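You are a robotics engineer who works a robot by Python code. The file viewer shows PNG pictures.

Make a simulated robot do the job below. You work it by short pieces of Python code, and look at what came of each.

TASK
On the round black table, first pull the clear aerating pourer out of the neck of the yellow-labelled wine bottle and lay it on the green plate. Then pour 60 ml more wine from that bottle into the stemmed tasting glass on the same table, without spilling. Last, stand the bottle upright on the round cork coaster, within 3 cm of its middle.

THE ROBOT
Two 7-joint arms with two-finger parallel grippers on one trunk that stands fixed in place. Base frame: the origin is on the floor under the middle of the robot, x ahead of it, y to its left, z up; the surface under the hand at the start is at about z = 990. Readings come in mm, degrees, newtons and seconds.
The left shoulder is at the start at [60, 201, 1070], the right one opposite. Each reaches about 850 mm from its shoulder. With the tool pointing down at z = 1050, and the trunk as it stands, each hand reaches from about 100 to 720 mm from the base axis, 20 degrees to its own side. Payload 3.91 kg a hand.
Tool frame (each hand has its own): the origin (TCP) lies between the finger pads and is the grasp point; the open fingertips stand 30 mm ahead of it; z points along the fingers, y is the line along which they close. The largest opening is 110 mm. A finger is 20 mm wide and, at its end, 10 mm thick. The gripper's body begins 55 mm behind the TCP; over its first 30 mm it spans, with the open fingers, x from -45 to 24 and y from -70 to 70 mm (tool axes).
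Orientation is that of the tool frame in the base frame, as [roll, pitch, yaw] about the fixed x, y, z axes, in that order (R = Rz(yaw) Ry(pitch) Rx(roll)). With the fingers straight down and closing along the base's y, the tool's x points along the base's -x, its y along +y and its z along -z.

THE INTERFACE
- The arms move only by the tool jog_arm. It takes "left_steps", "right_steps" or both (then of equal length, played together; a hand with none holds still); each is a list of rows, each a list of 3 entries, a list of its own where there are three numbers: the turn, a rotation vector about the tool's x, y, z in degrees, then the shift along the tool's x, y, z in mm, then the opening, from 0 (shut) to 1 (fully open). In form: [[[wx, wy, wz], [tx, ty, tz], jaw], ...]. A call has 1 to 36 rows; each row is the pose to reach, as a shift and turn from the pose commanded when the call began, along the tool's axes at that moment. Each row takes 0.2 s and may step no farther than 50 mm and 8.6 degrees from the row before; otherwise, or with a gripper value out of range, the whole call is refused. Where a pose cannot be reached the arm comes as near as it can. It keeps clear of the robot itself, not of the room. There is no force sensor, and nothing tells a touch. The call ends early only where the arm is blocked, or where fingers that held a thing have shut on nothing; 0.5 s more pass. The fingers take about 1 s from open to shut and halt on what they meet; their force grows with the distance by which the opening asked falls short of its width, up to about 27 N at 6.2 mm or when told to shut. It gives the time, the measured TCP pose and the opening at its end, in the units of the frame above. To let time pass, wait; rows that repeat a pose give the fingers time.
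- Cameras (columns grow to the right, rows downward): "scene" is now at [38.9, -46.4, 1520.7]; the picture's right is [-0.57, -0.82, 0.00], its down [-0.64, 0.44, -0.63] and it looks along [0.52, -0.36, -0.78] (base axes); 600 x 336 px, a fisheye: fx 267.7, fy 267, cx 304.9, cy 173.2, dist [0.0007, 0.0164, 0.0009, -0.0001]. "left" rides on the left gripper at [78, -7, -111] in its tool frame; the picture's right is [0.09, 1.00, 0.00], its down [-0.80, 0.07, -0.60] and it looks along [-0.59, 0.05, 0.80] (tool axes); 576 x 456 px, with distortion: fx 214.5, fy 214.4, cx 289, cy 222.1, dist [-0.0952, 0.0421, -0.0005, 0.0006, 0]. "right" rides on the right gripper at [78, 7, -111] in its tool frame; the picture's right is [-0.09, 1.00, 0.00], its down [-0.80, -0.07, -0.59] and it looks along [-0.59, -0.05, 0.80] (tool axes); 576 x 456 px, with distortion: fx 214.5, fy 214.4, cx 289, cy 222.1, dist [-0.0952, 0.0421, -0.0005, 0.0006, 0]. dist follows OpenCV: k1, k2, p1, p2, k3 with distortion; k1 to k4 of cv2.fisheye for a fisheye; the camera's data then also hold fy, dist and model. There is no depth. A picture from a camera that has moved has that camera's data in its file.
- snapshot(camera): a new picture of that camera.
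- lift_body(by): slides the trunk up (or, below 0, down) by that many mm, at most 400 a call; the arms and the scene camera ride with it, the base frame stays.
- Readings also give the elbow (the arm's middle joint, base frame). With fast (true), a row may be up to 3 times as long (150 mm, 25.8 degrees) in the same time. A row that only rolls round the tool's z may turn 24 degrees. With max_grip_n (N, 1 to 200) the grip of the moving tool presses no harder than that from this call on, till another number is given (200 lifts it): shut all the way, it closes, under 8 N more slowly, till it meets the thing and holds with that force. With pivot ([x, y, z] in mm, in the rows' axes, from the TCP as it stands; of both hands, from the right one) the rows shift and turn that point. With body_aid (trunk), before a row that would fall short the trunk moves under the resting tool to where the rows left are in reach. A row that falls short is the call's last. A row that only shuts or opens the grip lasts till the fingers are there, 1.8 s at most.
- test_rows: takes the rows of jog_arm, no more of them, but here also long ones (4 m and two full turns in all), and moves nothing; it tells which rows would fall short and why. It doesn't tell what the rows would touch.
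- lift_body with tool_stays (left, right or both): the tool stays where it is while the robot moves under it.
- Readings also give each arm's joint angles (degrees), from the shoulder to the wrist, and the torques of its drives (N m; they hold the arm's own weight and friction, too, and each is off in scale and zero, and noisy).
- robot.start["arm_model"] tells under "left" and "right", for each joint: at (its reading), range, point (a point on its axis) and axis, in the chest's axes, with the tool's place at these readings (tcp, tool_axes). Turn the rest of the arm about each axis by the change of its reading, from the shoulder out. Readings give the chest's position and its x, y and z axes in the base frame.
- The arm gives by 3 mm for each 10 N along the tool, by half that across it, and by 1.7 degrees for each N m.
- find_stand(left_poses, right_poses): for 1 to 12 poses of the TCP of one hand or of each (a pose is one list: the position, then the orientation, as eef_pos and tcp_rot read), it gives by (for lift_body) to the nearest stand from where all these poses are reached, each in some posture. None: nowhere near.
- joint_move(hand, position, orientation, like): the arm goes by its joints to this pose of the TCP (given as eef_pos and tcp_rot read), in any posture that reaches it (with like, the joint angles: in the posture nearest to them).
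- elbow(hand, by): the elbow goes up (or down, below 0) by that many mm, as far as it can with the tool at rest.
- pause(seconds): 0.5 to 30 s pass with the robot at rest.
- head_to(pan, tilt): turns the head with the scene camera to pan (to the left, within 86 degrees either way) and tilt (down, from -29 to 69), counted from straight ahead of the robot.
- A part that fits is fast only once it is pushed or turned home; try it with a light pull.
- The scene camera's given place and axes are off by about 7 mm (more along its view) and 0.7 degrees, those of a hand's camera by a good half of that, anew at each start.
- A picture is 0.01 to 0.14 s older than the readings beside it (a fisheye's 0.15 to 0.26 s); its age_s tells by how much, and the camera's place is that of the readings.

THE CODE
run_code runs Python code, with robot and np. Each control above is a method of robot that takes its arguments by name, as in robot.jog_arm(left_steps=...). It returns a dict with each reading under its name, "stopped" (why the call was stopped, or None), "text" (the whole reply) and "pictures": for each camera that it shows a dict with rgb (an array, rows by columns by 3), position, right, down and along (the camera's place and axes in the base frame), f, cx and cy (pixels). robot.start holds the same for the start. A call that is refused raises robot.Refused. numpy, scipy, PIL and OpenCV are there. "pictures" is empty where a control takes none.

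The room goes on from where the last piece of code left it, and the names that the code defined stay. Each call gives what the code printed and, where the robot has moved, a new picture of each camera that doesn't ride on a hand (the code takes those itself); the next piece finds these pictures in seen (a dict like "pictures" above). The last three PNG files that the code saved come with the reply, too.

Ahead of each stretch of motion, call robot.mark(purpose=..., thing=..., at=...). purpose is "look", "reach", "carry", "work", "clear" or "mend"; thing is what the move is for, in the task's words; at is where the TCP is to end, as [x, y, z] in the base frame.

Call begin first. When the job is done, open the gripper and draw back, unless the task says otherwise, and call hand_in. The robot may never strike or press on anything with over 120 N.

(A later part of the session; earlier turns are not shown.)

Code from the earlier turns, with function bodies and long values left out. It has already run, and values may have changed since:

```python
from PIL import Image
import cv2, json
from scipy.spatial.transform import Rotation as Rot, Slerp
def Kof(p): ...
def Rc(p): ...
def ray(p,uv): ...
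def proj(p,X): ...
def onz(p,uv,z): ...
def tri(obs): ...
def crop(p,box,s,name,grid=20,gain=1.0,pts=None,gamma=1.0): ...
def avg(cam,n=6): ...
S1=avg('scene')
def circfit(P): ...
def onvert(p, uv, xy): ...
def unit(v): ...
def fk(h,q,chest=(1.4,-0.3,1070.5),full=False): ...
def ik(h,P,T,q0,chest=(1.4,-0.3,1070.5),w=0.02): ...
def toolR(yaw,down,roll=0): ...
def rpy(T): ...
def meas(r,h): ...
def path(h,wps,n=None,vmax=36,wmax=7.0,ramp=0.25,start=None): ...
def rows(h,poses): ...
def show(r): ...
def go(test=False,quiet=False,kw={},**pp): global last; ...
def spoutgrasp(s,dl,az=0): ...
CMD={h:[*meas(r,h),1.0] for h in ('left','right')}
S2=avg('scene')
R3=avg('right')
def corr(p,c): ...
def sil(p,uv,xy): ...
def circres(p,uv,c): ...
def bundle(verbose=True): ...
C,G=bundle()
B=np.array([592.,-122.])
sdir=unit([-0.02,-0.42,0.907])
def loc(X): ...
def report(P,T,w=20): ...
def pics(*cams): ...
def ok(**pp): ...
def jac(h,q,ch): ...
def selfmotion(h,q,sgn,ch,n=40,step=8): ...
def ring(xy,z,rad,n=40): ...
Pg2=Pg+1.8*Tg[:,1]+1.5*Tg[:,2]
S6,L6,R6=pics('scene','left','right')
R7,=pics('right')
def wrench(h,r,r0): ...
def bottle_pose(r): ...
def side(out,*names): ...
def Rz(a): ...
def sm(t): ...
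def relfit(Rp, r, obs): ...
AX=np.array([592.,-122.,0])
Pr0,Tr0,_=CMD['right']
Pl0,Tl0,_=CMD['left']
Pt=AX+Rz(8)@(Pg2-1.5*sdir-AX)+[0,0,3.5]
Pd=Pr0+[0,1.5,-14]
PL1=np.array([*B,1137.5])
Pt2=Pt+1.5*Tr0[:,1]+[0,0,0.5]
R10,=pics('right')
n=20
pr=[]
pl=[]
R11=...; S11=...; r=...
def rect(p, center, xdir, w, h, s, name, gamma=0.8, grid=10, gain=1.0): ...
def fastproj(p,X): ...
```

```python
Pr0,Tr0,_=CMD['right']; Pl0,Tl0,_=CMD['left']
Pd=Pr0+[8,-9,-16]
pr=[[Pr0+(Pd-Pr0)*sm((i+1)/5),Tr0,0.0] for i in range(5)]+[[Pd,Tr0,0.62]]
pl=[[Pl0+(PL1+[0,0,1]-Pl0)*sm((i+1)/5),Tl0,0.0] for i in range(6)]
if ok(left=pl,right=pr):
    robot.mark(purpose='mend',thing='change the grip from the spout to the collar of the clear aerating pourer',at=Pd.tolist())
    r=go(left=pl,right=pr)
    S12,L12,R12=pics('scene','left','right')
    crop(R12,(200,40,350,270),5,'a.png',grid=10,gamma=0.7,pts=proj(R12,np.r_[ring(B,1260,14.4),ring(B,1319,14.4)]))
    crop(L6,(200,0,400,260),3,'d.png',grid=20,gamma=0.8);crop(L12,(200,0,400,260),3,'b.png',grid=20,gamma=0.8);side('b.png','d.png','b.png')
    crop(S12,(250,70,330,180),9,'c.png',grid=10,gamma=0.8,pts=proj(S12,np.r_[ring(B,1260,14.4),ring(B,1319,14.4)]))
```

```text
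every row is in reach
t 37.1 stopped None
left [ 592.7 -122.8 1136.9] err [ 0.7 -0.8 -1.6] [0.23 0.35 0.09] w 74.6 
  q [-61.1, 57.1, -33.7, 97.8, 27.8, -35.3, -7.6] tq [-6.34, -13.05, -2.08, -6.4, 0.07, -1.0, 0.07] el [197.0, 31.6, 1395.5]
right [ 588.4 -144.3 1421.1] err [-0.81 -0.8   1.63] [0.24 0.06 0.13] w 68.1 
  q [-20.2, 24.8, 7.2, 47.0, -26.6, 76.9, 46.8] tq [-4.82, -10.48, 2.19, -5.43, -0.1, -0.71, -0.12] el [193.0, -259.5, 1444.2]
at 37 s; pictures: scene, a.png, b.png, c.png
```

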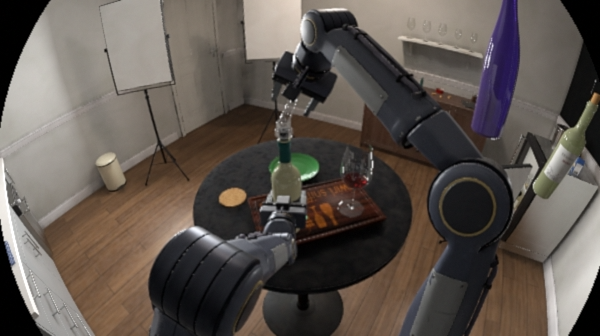

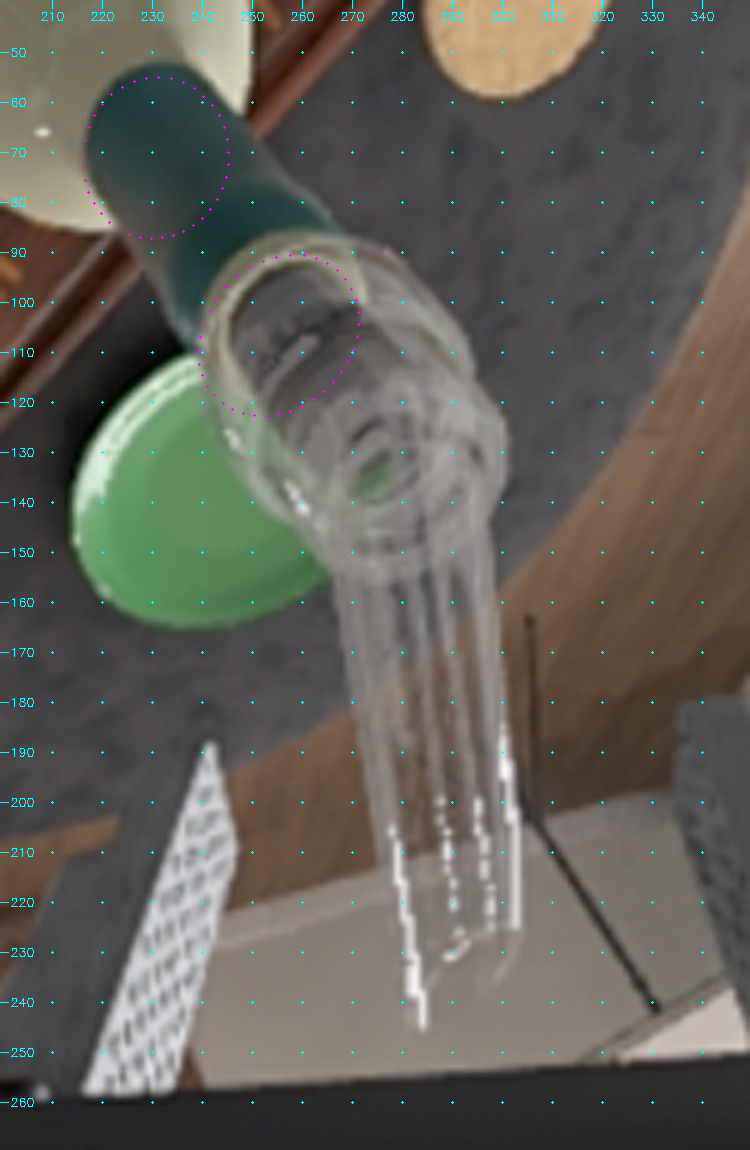

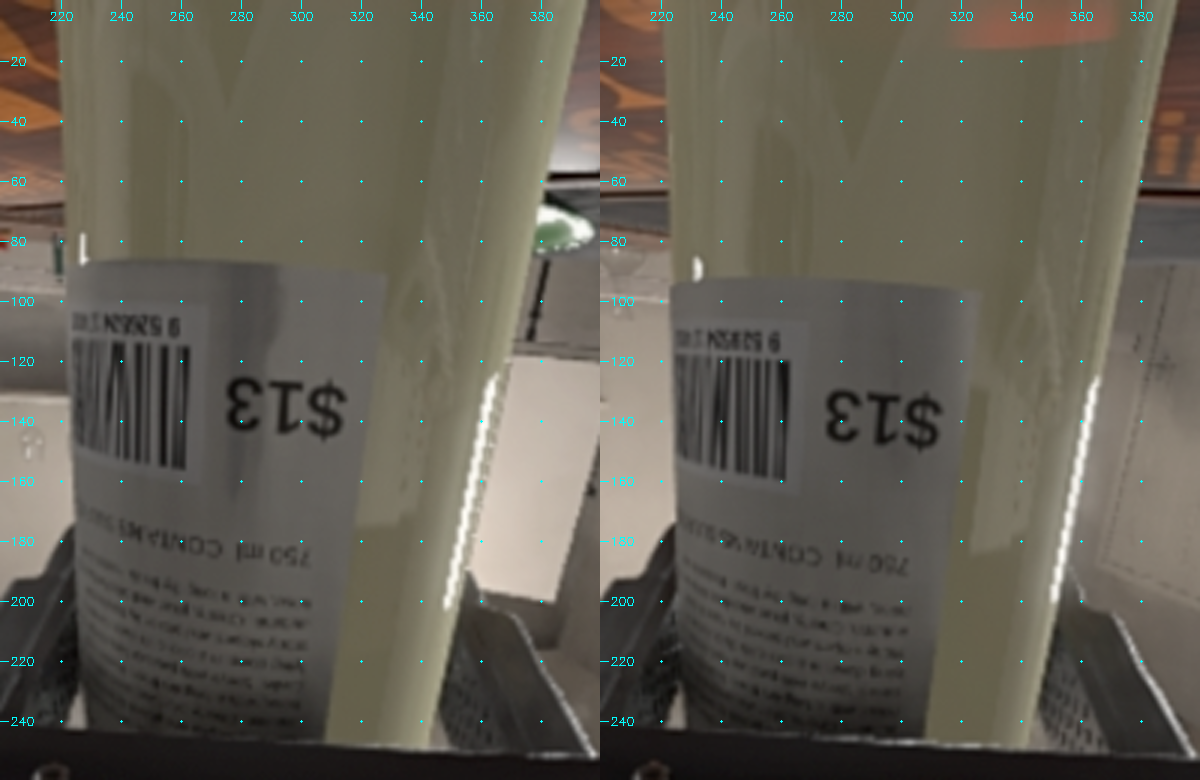

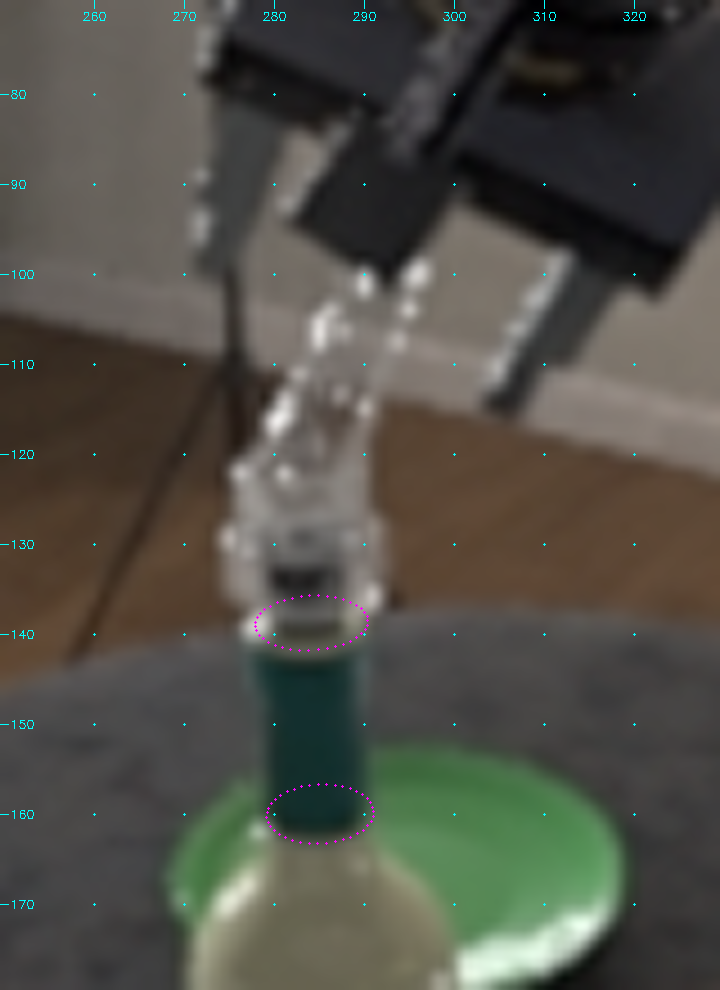

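```python
print('lip',onz(R12,(256.5,103.5),1319),'cham',onz(R12,(281,136.5),1361.5),'tip',onz(R12,(284,245.5),1429.5),'tipc',onz(R12,(293,234),1423.5))
A2=np.array([590.3,-120.5]); out=8.0
def pourer_cloud(axy,out,az):
    # surface points; az: azimuth of the spout's lean
    e=np.array([np.cos(np.radians(az)),np.sin(np.radians(az)),0]); s=0.42*e+[0,0,.907]; u=np.cross([0,0,1.],e); v=np.cross(s,u); c=np.array([*axy,1353.5+out])
    sp=np.array([c+s*g+(11-g*0.04)*(np.cos(a)*u+np.sin(a)*v) for g in range(0,79,3) for a in np.linspace(0,2*np.pi,16)])
    body=np.concatenate([ring(axy,z+out,rad,24) for z,rad in [(1320,18),(1326,19),(1333,19.5),(1337,19),(1341,15.5),(1347,15.5),(1353,16)]])
    return sp,body
def boxd(X,lo,hi): return np.linalg.norm(np.maximum(0,np.maximum(np.array(lo)-X,X-np.array(hi))),axis=1).min()
def hand_clear(P,T,w,X):
    x=(X-P)@T
    return dict(f=round(min(boxd(x,[-10,w/2,-55],[10,w/2+14,30]),boxd(x,[-10,-w/2-14,-55],[10,-w/2,30])),1),body=round(boxd(x,[-45,-70,-125],[24,70,-55]),1),cam=round(boxd(x,[50,-30,-150],[110,30,-95]),1),wrist=round(boxd(x,[-50,-50,-250],[50,50,-125]),1))
for az in (-95,-85,-75):
  sp,bd=pourer_cloud(A2,out,az)
  for yaw in (-10,0,10):
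    for dn in (45,50):
        T=toolR(yaw,dn); P=np.array([*A2,1328+out])-16*T[:,2]
        print(az,yaw,dn,hand_clear(P,T,37,sp))
```

```text
lip [ 589.51 -119.37 1319.  ] cham [ 590.67 -118.65 1361.5 ] tip [ 599.97 -160.29 1429.5 ] tipc [ 608.16 -152.7  1423.5 ]
-95 -10 45 {'f': np.float64(9.1), 'body': np.float64(12.1), 'cam': np.float64(104.0), 'wrist': np.float64(70.6)}
-95 -10 50 {'f': np.float64(8.2), 'body': np.float64(5.1), 'cam': np.float64(100.6), 'wrist': np.float64(64.1)}
-95 0 45 {'f': np.float64(9.2), 'body': np.float64(7.7), 'cam': np.float64(103.0), 'wrist': np.float64(66.1)}
-95 0 50 {'f': np.float64(8.1), 'body': np.float64(0.7), 'cam': np.float64(98.8), 'wrist': np.float64(60.2)}
-95 10 45 {'f': np.float64(9.0), 'body': np.float64(3.1), 'cam': np.float64(101.2), 'wrist': np.float64(61.9)}
-95 10 50 {'f': np.float64(7.9), 'body': np.float64(0.0), 'cam': np.float64(96.3), 'wrist': np.float64(56.8)}
-85 -10 45 {'f': np.float64(9.2), 'body': np.float64(16.4), 'cam': np.float64(104.3), 'wrist': np.float64(75.2)}
-85 -10 50 {'f': np.float64(8.4), 'body': np.float64(9.5), 'cam': np.float64(101.7), 'wrist': np.float64(68.0)}
-85 0 45 {'f': np.float64(9.1), 'body': np.float64(12.1), 'cam': np.float64(104.0), 'wrist': np.float64(70.6)}
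-85 0 50 {'f': np.float64(8.2), 'body': np.float64(5.1), 'cam': np.float64(100.6), 'wrist': np.float64(64.1)}
-85 10 45 {'f': np.float64(9.2), 'body': np.float64(7.7), 'cam': np.float64(103.0), 'wrist': np.float64(66.1)}
-85 10 50 {'f': np.float64(8.1), 'body': np.float64(0.7), 'cam': np.float64(98.8), 'wrist': np.float64(60.2)}
-75 -10 45 {'f': np.float64(9.4), 'body': np.float64(20.2), 'cam': np.float64(104.4), 'wrist': np.float64(79.7)}
-75 -10 50 {'f': np.float64(8.8), 'body': np.float64(13.5), 'cam': np.float64(102.1), 'wrist': np.float64(72.1)}
-75 0 45 {'f': np.float64(9.2), 'body': np.float64(16.4), 'cam': np.float64(104.3), 'wrist': np.float64(75.2)}
-75 0 50 {'f': np.float64(8.4), 'body': np.float64(9.5), 'cam': np.float64(101.7), 'wrist': np.float64(68.0)}
-75 10 45 {'f': np.float64(9.1), 'body': np.float64(12.1), 'cam': np.float64(104.0), 'wrist': np.float64(70.6)}
-75 10 50 {'f': np.float64(8.2), 'body': np.float64(5.1), 'cam': np.float64(100.6), 'wrist': np.float64(64.1)}
at 37 s; pictures: none, as the robot has not moved
```

```python
Tc=toolR(-10,47); Pc=np.array([*A2,1325+out])-14*Tc[:,2]+[0.8,1.0,-1.3]
P0_,T0_,_=CMD['right']
Tm=Slerp([0,1],Rot.from_matrix([T0_,Tc]))(0.6).as_matrix()
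pr=path('right',[((574,-128,1378),Tm,.62),(Pc,Tc,.55)],n=9)
for az in (-88,-72):
    X=np.concatenate(pourer_cloud(A2,out,az))
    print([ (hand_clear(P,T,j*110,X)['f'].item(),hand_clear(P,T,j*110,X)['body'].item()) for P,T,j in pr])
mn=min(min(hand_clear(P,T,j*110,np.concatenate(pourer_cloud(A2,out,az))).values()) for P,T,j in pr for az in (-88,-72))
if mn>4 and ok(right=pr):
    robot.mark(purpose='reach',thing='collar of the clear aerating pourer',at=Pc.tolist())
    r=go(right=pr)
    S13,R13=pics('scene','right')
    P,T=meas(r,'right'); w=r['right_width']
    pts=[P+T@np.array([a,b*w/2,z]) for a in (-10,10) for b in (-1,0,1) for z in (0,10,20,30)]
    crop(R13,(170,60,420,290),4,'a.png',grid=20,gamma=0.7,pts=proj(R13,np.r_[pts,ring(A2,1260,14.4),ring(A2,1333+out,19.5)]))
    crop(S13,(240,50,340,180),8,'c.png',grid=20,gamma=0.8)
```

```text
[(22.4, 39.5), (24.1, 37.5), (19.6, 33.3), (13.3, 27.6), (10.3, 20.9), (9.3, 16.3), (9.7, 13.7), (11.1, 10.7), (9.7, 9.6)]
[(23.7, 44.6), (22.7, 42.6), (19.3, 38.3), (13.3, 32.7), (10.3, 27.4), (9.3, 24.5), (9.7, 20.5), (11.1, 16.7), (9.7, 15.2)]
every row is in reach
t 39.5 stopped None
left [ 592.7 -122.7 1137. ] err [ 0.7 -0.7 -1.5] [0.19 0.25 0.19] w 74.6 
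  q [-61.1, 57.1, -33.7, 97.8, 27.8, -35.4, -7.6] tq [-6.2, -13.87, -2.1, -7.64, 0.04, -1.32, 0.12] el [197.0, 31.6, 1395.5]
right [ 580.7 -118.  1341.7] err [-1.   -0.16 -0.24] [-0.03 -0.2  -0.1 ] w 61.5 
  q [-26.6, 22.4, 5.7, 70.9, -49.2, 65.4, 46.3] tq [-4.92, -10.2, 1.93, -6.34, -0.68, -0.59, -0.11] el [173.4, -251.8, 1453.2]
at 39 s; pictures: scene, a.png, c.png
```

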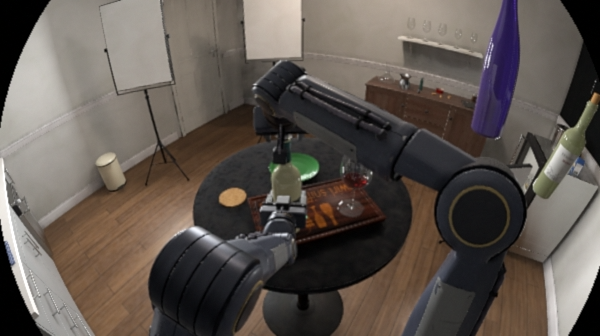

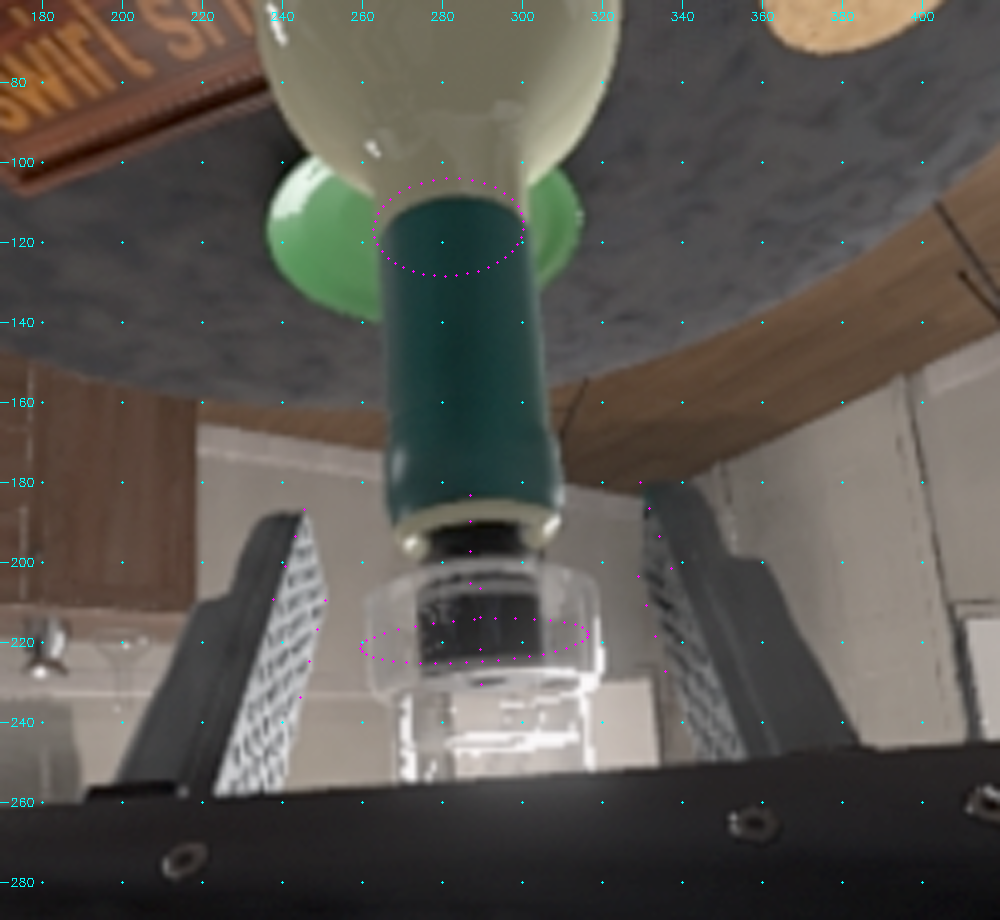

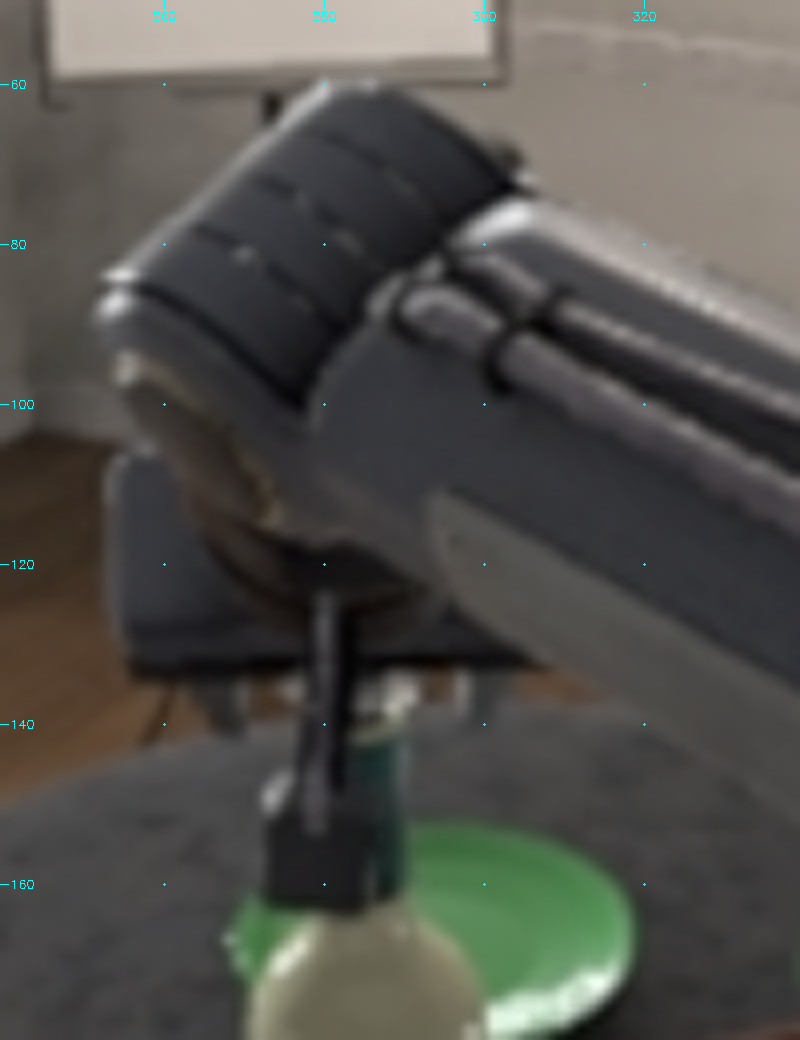

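```python
Pc2=Pc+1.2*Tc[:,1]+[0,0,2]
robot.mark(purpose='reach',thing='collar of the clear aerating pourer',at=Pc2.tolist())
r=go(right=[[Pc2,Tc,0.48],[Pc2,Tc,0.0]])
GRIP_R3=meas(r,'right'); GRIP_L3=meas(r,'left')
R14,=pics('right')
Pl0,Tl0,_=CMD['left']; AX=np.array([591.5,-119.5,0])
n=15; pr=[];pl=[]
for i in range(n):
    a=sm((i+1)/5); t=np.clip((i-1)/(n-2),0,1); b=0.5*t+0.5*sm(t)
    pr.append([AX+Rz(16*b)@(Pc2-AX)+[1*a,-1.5*a,(10+7)*a+8*b],Rz(16*b)@Tc,0.0]); pl.append([Pl0+[0,0,6*a],Rz(-20*b)@Tl0,0.0])
if 34<r['right_width']<43 and ok(left=pl,right=pr):
    robot.mark(purpose='work',thing='twist and pull the clear aerating pourer out of the bottle neck',at=pr[-1][0].tolist())
    r=go(left=pl,right=pr)
    S15,L15,R15=pics('scene','left','right')
    crop(R14,(230,90,350,270),5,'a.png',grid=20,gamma=0.7);crop(R15,(230,90,350,270),5,'b.png',grid=20,gamma=0.7);side('a.png','a.png','b.png')
    crop(L15,(0,0,576,300),2,'b.png',grid=50,gamma=0.8)
```

```text
t 40.7 stopped None
left [ 592.7 -122.3 1137. ] err [ 0.7 -0.3 -1.5] [-0.02  0.22  0.11] w 74.6 
  q [-61.0, 57.0, -33.6, 97.9, 27.6, -35.6, -7.4] tq [-7.27, -14.4, -1.73, -7.8, -0.13, -1.26, 0.03] el [197.0, 31.6, 1395.5]
right [ 580.9 -117.4 1345.9] err [-1.01 -0.74  1.96] [-0.02 -0.1  -0.3 ] w 38.6 
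  q [-26.8, 22.8, 5.8, 69.9, -48.9, 66.2, 45.9] tq [-5.43, -9.05, 2.87, -6.5, -0.39, -0.61, -0.13] el [178.0, -250.2, 1454.3]
every row is in reach
t 44.1 stopped None
left [ 593.1 -123.4 1151.5] err [ 1.1 -1.4  7. ] [-0.34 -0.75  0.28] w 74.6 
  q [-43.4, 48.6, -20.1, 99.1, -14.0, -37.3, 7.0] tq [-3.35, -6.59, -0.4, 0.05, -0.1, 1.06, 0.07] el [242.7, 113.0, 1409.0]
right [ 584.1 -122.8 1363.1] err [ 1.61 -1.89 -5.84] [-0.32  0.27 -0.67] w 38.3 
  q [-19.6, 20.3, 10.8, 67.8, -38.5, 62.4, 24.4] tq [-8.82, -22.19, 6.64, -15.69, -1.5, -3.82, -0.32] el [171.2, -275.9, 1450.7]
at 44 s; pictures: scene, a.png, b.png
```

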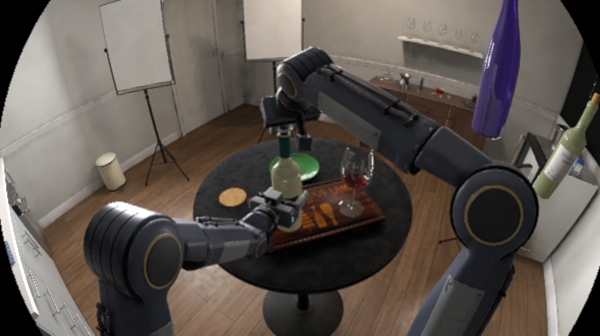

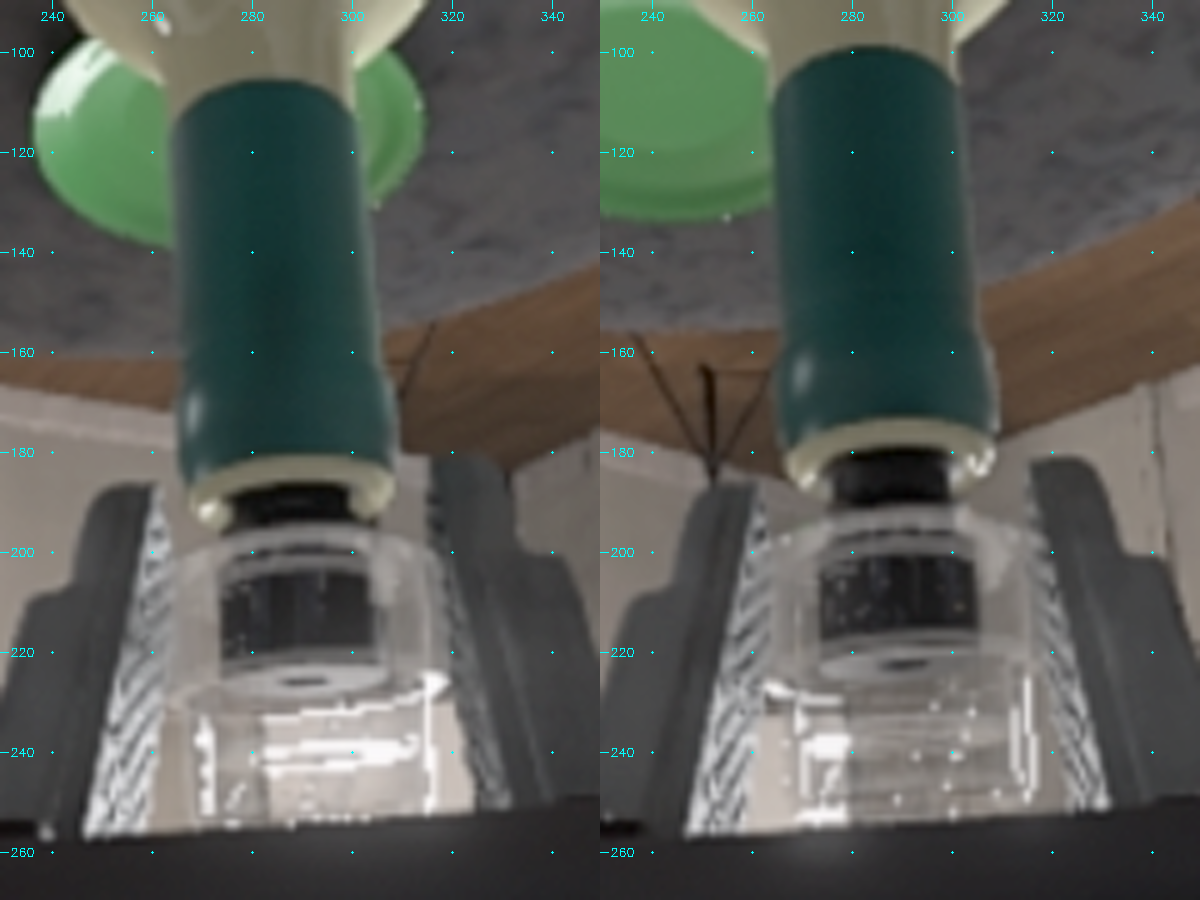

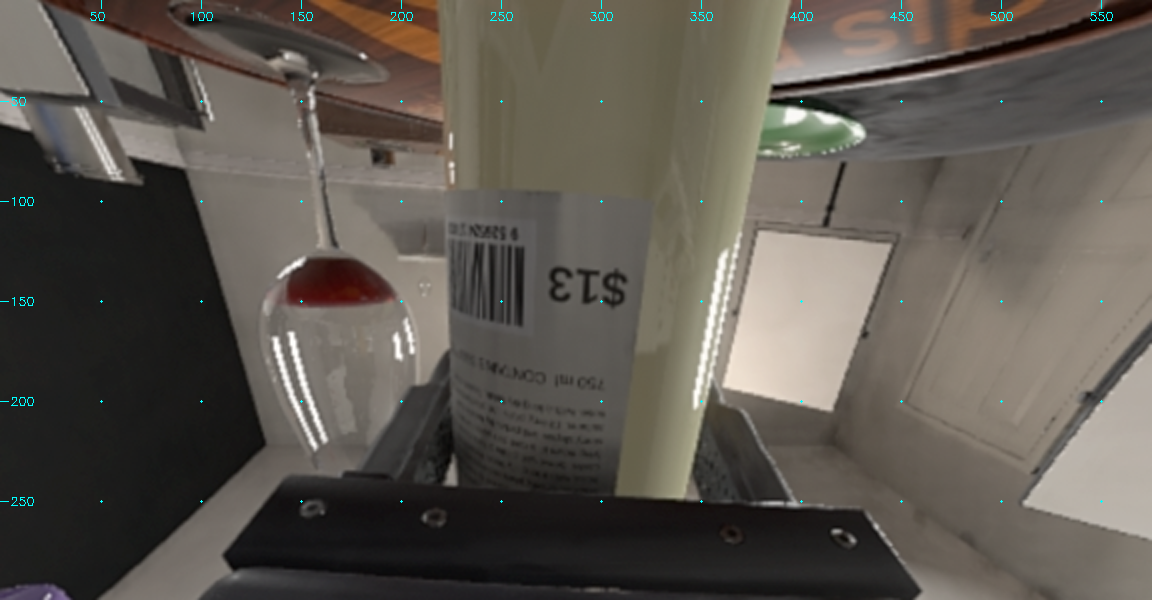

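```python
r=robot.pause(seconds=2); last=r; show(r)
R16,L16=pics('right','left')
crop(R15,(230,90,350,270),5,'a.png',grid=20,gamma=0.7);crop(R16,(230,90,350,270),5,'b.png',grid=20,gamma=0.7);side('a.png','a.png','b.png')
crop(S15,(240,50,340,180),8,'c.png',grid=20,gamma=0.7)
```

```text
t 46.1 stopped None
left [ 593.3 -122.1 1150. ] err [ 1.3 -0.1  5.5] [-0.31 -0.78 -0.12] w 74.6 
  q [-42.9, 48.5, -19.8, 99.1, -15.1, -37.4, 7.3] tq [-3.82, -7.16, -0.93, -1.06, 0.17, 0.82, 0.12] el [246.8, 115.6, 1411.0]
right [ 584.2 -122.4 1363.6] err [ 1.71 -1.49 -5.34] [-0.25  0.28 -0.2 ] w 38.3 
  q [-19.4, 20.2, 10.9, 67.8, -38.2, 62.2, 23.9] tq [-8.68, -20.68, 5.85, -14.89, -1.48, -3.42, -0.16] el [169.2, -276.1, 1451.6]
at 46 s; pictures: scene, a.png, c.png
```

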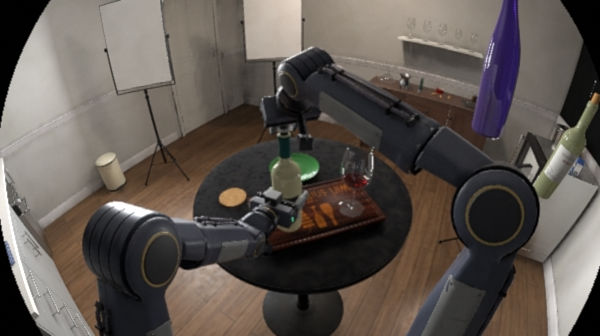

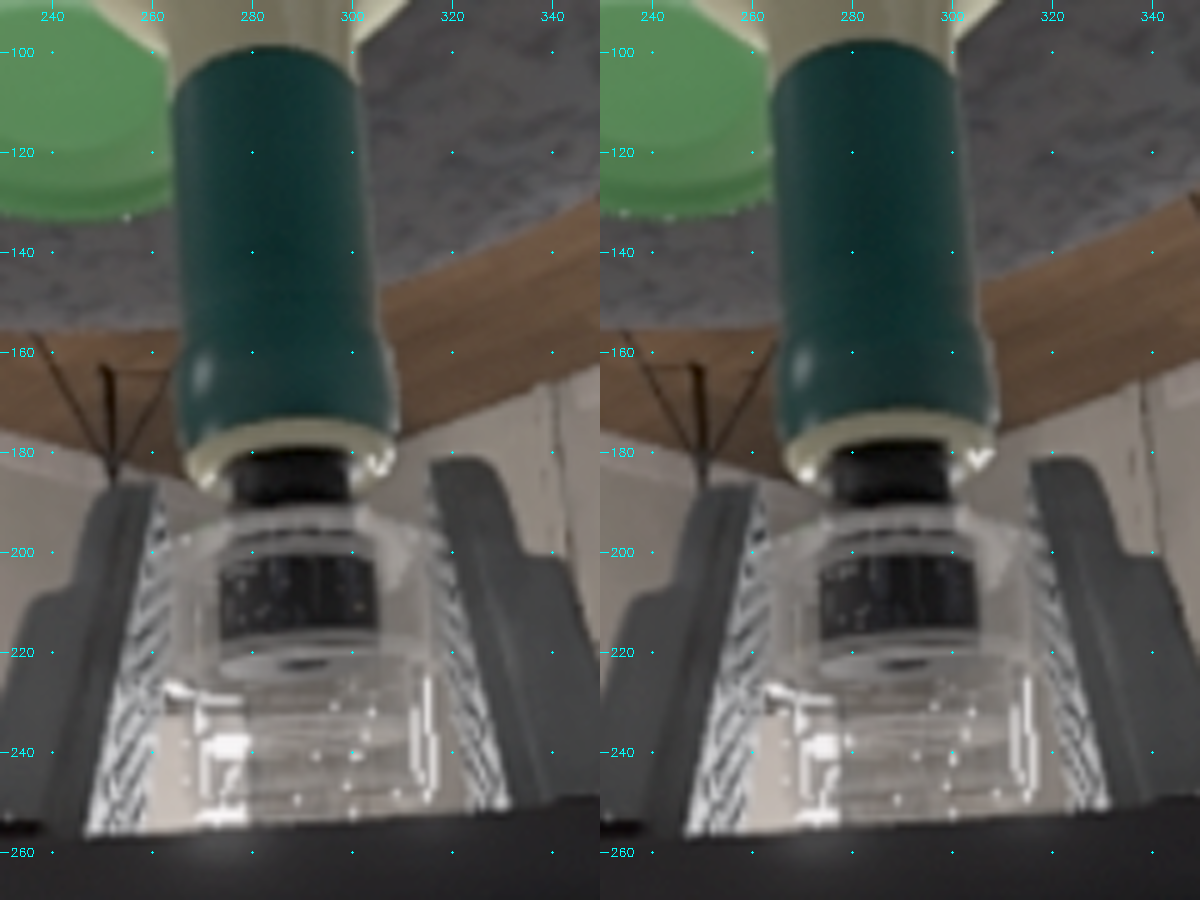

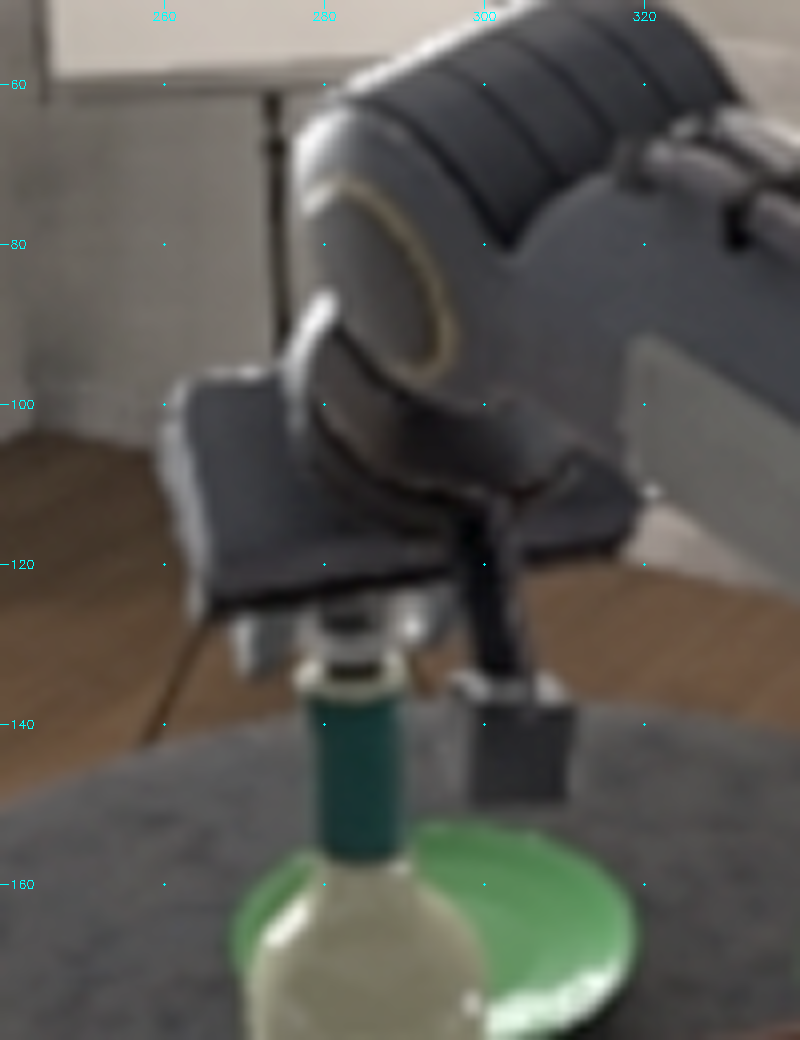

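```python
Pr0,Tr0,_=CMD['right']; n=30
pr=[[Pr0+[0,0,2*sm((i+1)/4)+5*(i+1)/n],Tr0,0.0] for i in range(n)]
robot.mark(purpose='work',thing='pull the clear aerating pourer out of the bottle neck',at=(Pr0+[0,0,35]).tolist())
r=go(right=pr)
R17,L17=pics('right','left')
crop(R16,(230,90,350,270),5,'a.png',grid=20,gamma=0.7);crop(R17,(230,90,350,270),5,'b.png',grid=20,gamma=0.7);side('a.png','a.png','b.png')
```

```text
t 52.2 stopped None
left [ 592.2 -123.1 1152.7] err [ 0.2 -1.1  8.2] [-0.36 -0.74 -0.22] w 74.6 
  q [-42.9, 48.3, -19.8, 99.0, -15.1, -37.2, 7.4] tq [-3.09, -5.45, -0.89, 0.8, 0.08, 1.32, 0.14] el [244.4, 115.3, 1410.4]
right [ 584.1 -121.8 1368.5] err [ 1.61 -0.89 -7.44] [-0.32  0.27 -0.27] w 38.3 
  q [-19.7, 20.5, 11.0, 66.4, -38.0, 63.3, 23.4] tq [-8.92, -22.62, 6.09, -16.28, -1.7, -3.93, -0.13] el [171.5, -274.5, 1452.0]
at 52 s; pictures: scene, a.png
```

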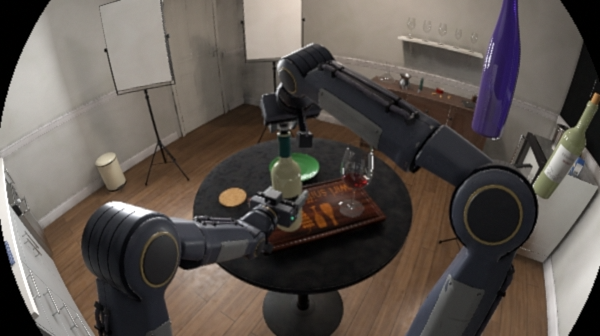

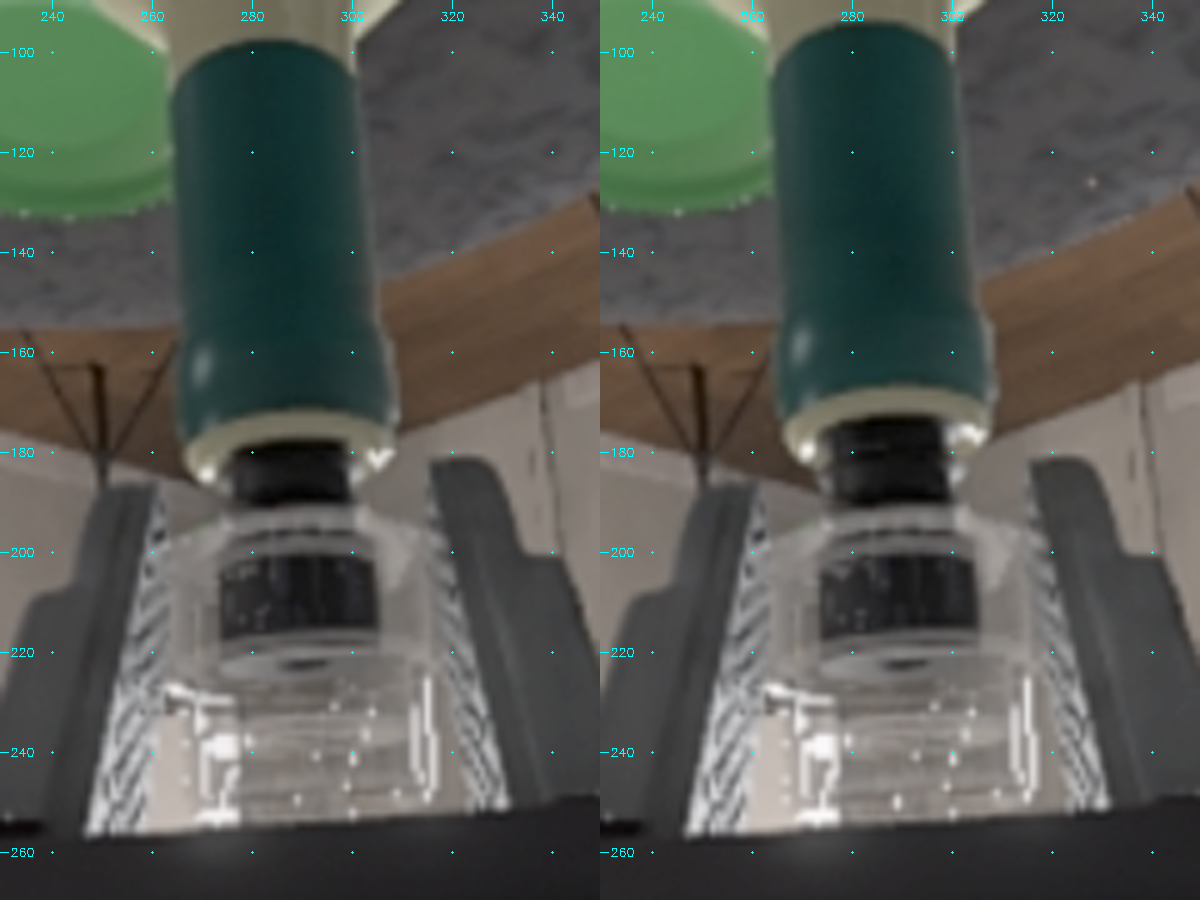

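```python
Pr0,Tr0,_=CMD['right']; n=24
pr=[[Pr0+[0,0,5*sm((i+1)/8)+4*(i+1)/n],Tr0,0.0] for i in range(n)]
r=go(right=pr)
R18,L18=pics('right','left')
crop(R17,(230,70,350,270),5,'a.png',grid=20,gamma=0.7);crop(R18,(230,70,350,270),5,'b.png',grid=20,gamma=0.7);side('a.png','a.png','b.png')
crop(L17,(200,0,400,260),2,'d.png',grid=20,gamma=0.8);crop(L18,(200,0,400,260),2,'b.png',grid=20,gamma=0.8);side('b.png','d.png','b.png')
```

```text
t 57.1 stopped None
left [ 593.4 -123.2 1156. ] err [ 1.4 -1.2 11.5] [-0.71 -1.1  -0.21] w 74.6 
  q [-42.9, 48.1, -19.7, 98.9, -15.2, -37.4, 7.5] tq [-1.74, -2.21, -1.13, 3.96, 0.03, 2.3, 0.1] el [245.2, 118.3, 1409.1]
right [ 584.5 -120.8 1375.4] err [ 2.01  0.11 -9.54] [-0.21  0.58 -0.04] w 38.3 
  q [-20.0, 20.9, 11.2, 64.6, -37.7, 64.9, 22.7] tq [-10.06, -25.51, 7.24, -18.33, -1.75, -4.72, -0.14] el [175.9, -270.0, 1451.2]
at 57 s; pictures: scene, a.png, b.png
```

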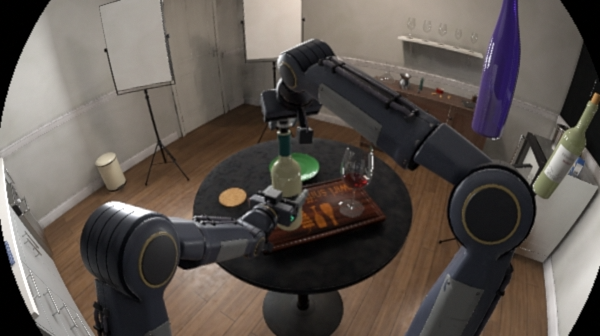

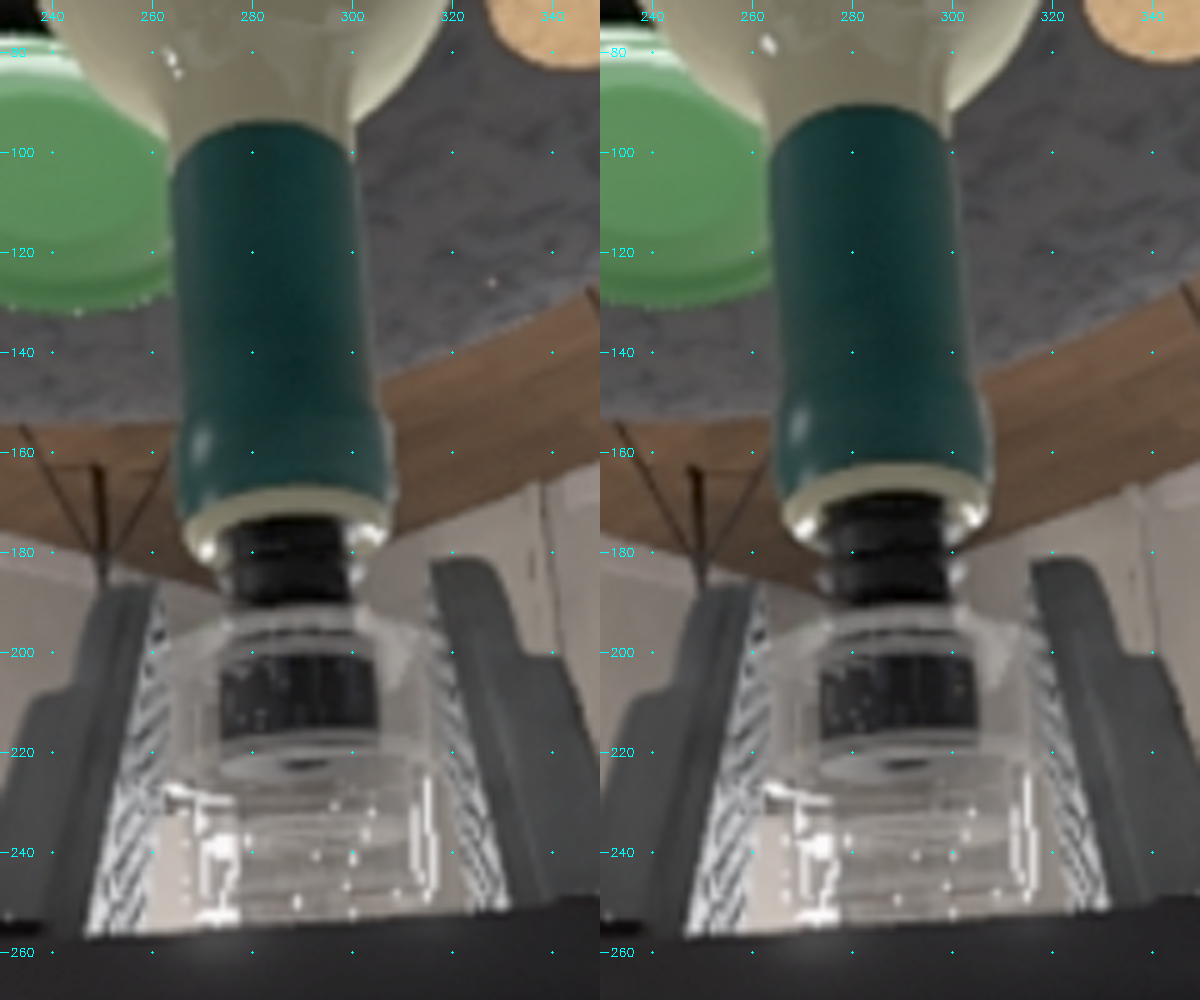

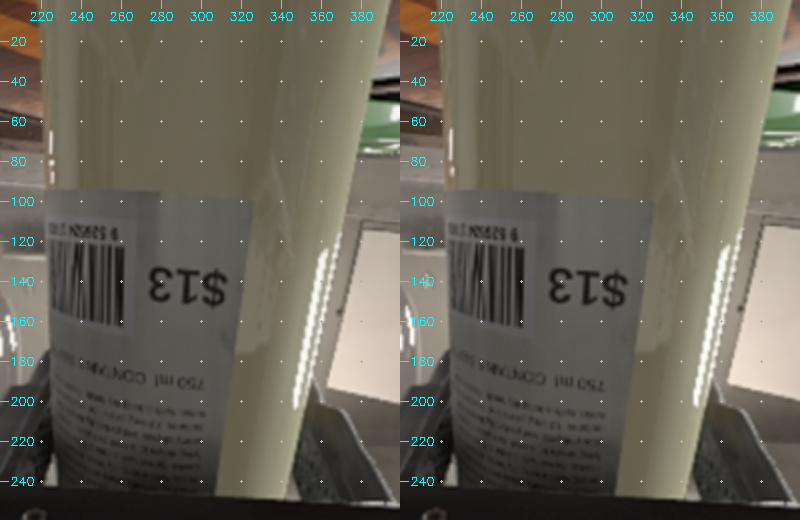

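```python
Pr0,Tr0,_=CMD['right']; n=24
pr=[[Pr0+[0,0,3*sm((i+1)/8)+3.5*(i+1)/n],Tr0,0.0] for i in range(n)]
r=go(right=pr)
R19,L19=pics('right','left')
crop(R18,(230,70,350,270),5,'a.png',grid=20,gamma=0.7);crop(R19,(230,70,350,270),5,'b.png',grid=20,gamma=0.7);side('a.png','a.png','b.png')
crop(L18,(200,0,400,260),2,'d.png',grid=20,gamma=0.8);crop(L19,(200,0,400,260),2,'b.png',grid=20,gamma=0.8);side('b.png','d.png','b.png')
```

```text
t 62.2 stopped None
left [ 592.1 -122.7 1155.6] err [ 0.1 -0.7 11.1] [-0.88 -1.09 -0.2 ] w 74.6 
  q [-42.9, 48.0, -19.7, 98.9, -15.2, -37.5, 7.6] tq [-1.03, -1.29, -0.89, 4.66, -0.15, 2.76, 0.06] el [245.2, 118.3, 1409.1]
right [ 584.2 -120.6 1381. ] err [  1.71   0.31 -10.44] [-0.29  0.67 -0.2 ] w 38.3 
  q [-20.2, 21.3, 11.3, 63.1, -37.6, 66.0, 22.1] tq [-11.16, -26.04, 7.72, -18.97, -1.77, -4.97, -0.13] el [175.7, -268.5, 1451.5]
at 62 s; pictures: scene, a.png, b.png
```

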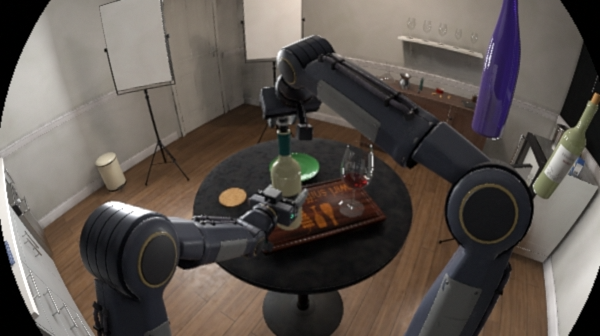

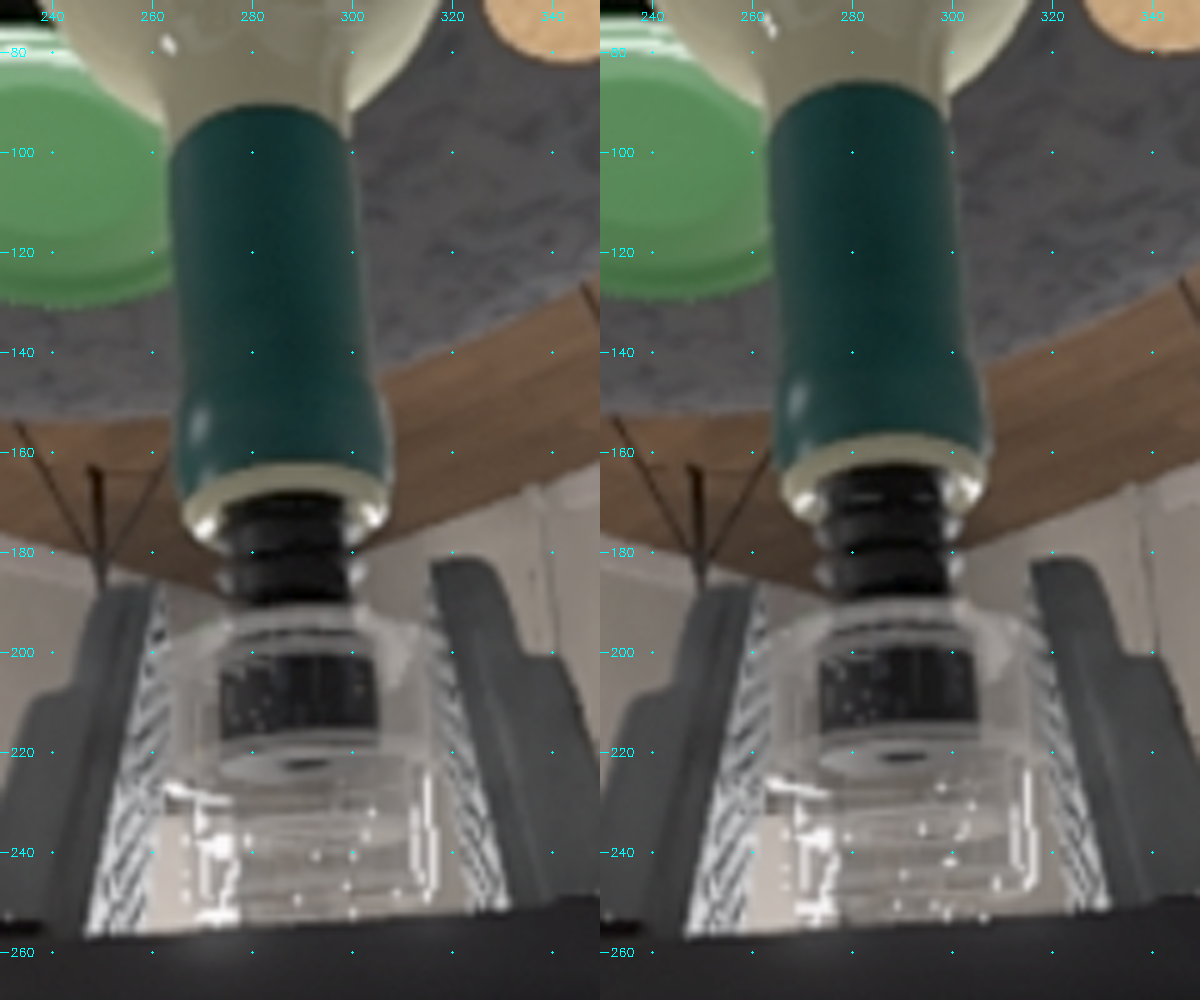

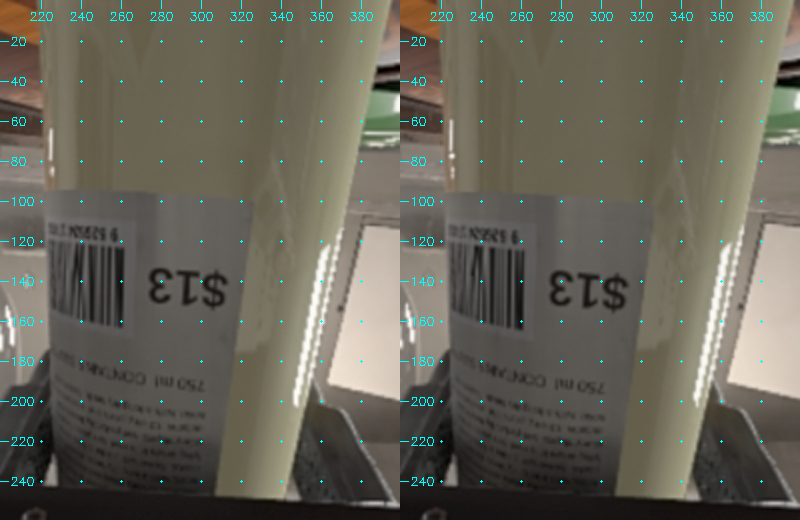

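```python
Pr0,Tr0,_=CMD['right']; n=36
pr=[[Pr0+[0,0,3.8*(i+1)/n],Tr0,0.0] for i in range(n)]
r=go(right=pr)
R20,L20=pics('right','left')
crop(R19,(230,70,350,270),5,'a.png',grid=20,gamma=0.7);crop(R20,(230,70,350,270),5,'b.png',grid=20,gamma=0.7);side('a.png','a.png','b.png')
```

```text
t 69.4 stopped None
left [ 590.4 -122.1 1145. ] err [-1.6 -0.1  0.5] [ 0.15  0.14 -0.2 ] w 74.6 
  q [-42.7, 48.8, -19.7, 99.3, -15.0, -37.0, 7.4] tq [-9.28, -18.81, -0.06, -12.72, 0.31, -2.63, 0.05] el [246.8, 115.2, 1408.9]
right [ 582.  -123.7 1396.4] err [-0.49 -2.79  1.16] [ 0.01 -0.1  -0.3 ] w 38.3 
  q [-20.8, 21.0, 11.5, 61.2, -37.6, 67.5, 21.6] tq [-4.74, -9.91, 2.57, -6.06, -0.36, -0.76, -0.14] el [173.9, -269.8, 1449.4]
at 69 s; pictures: scene, a.png
```

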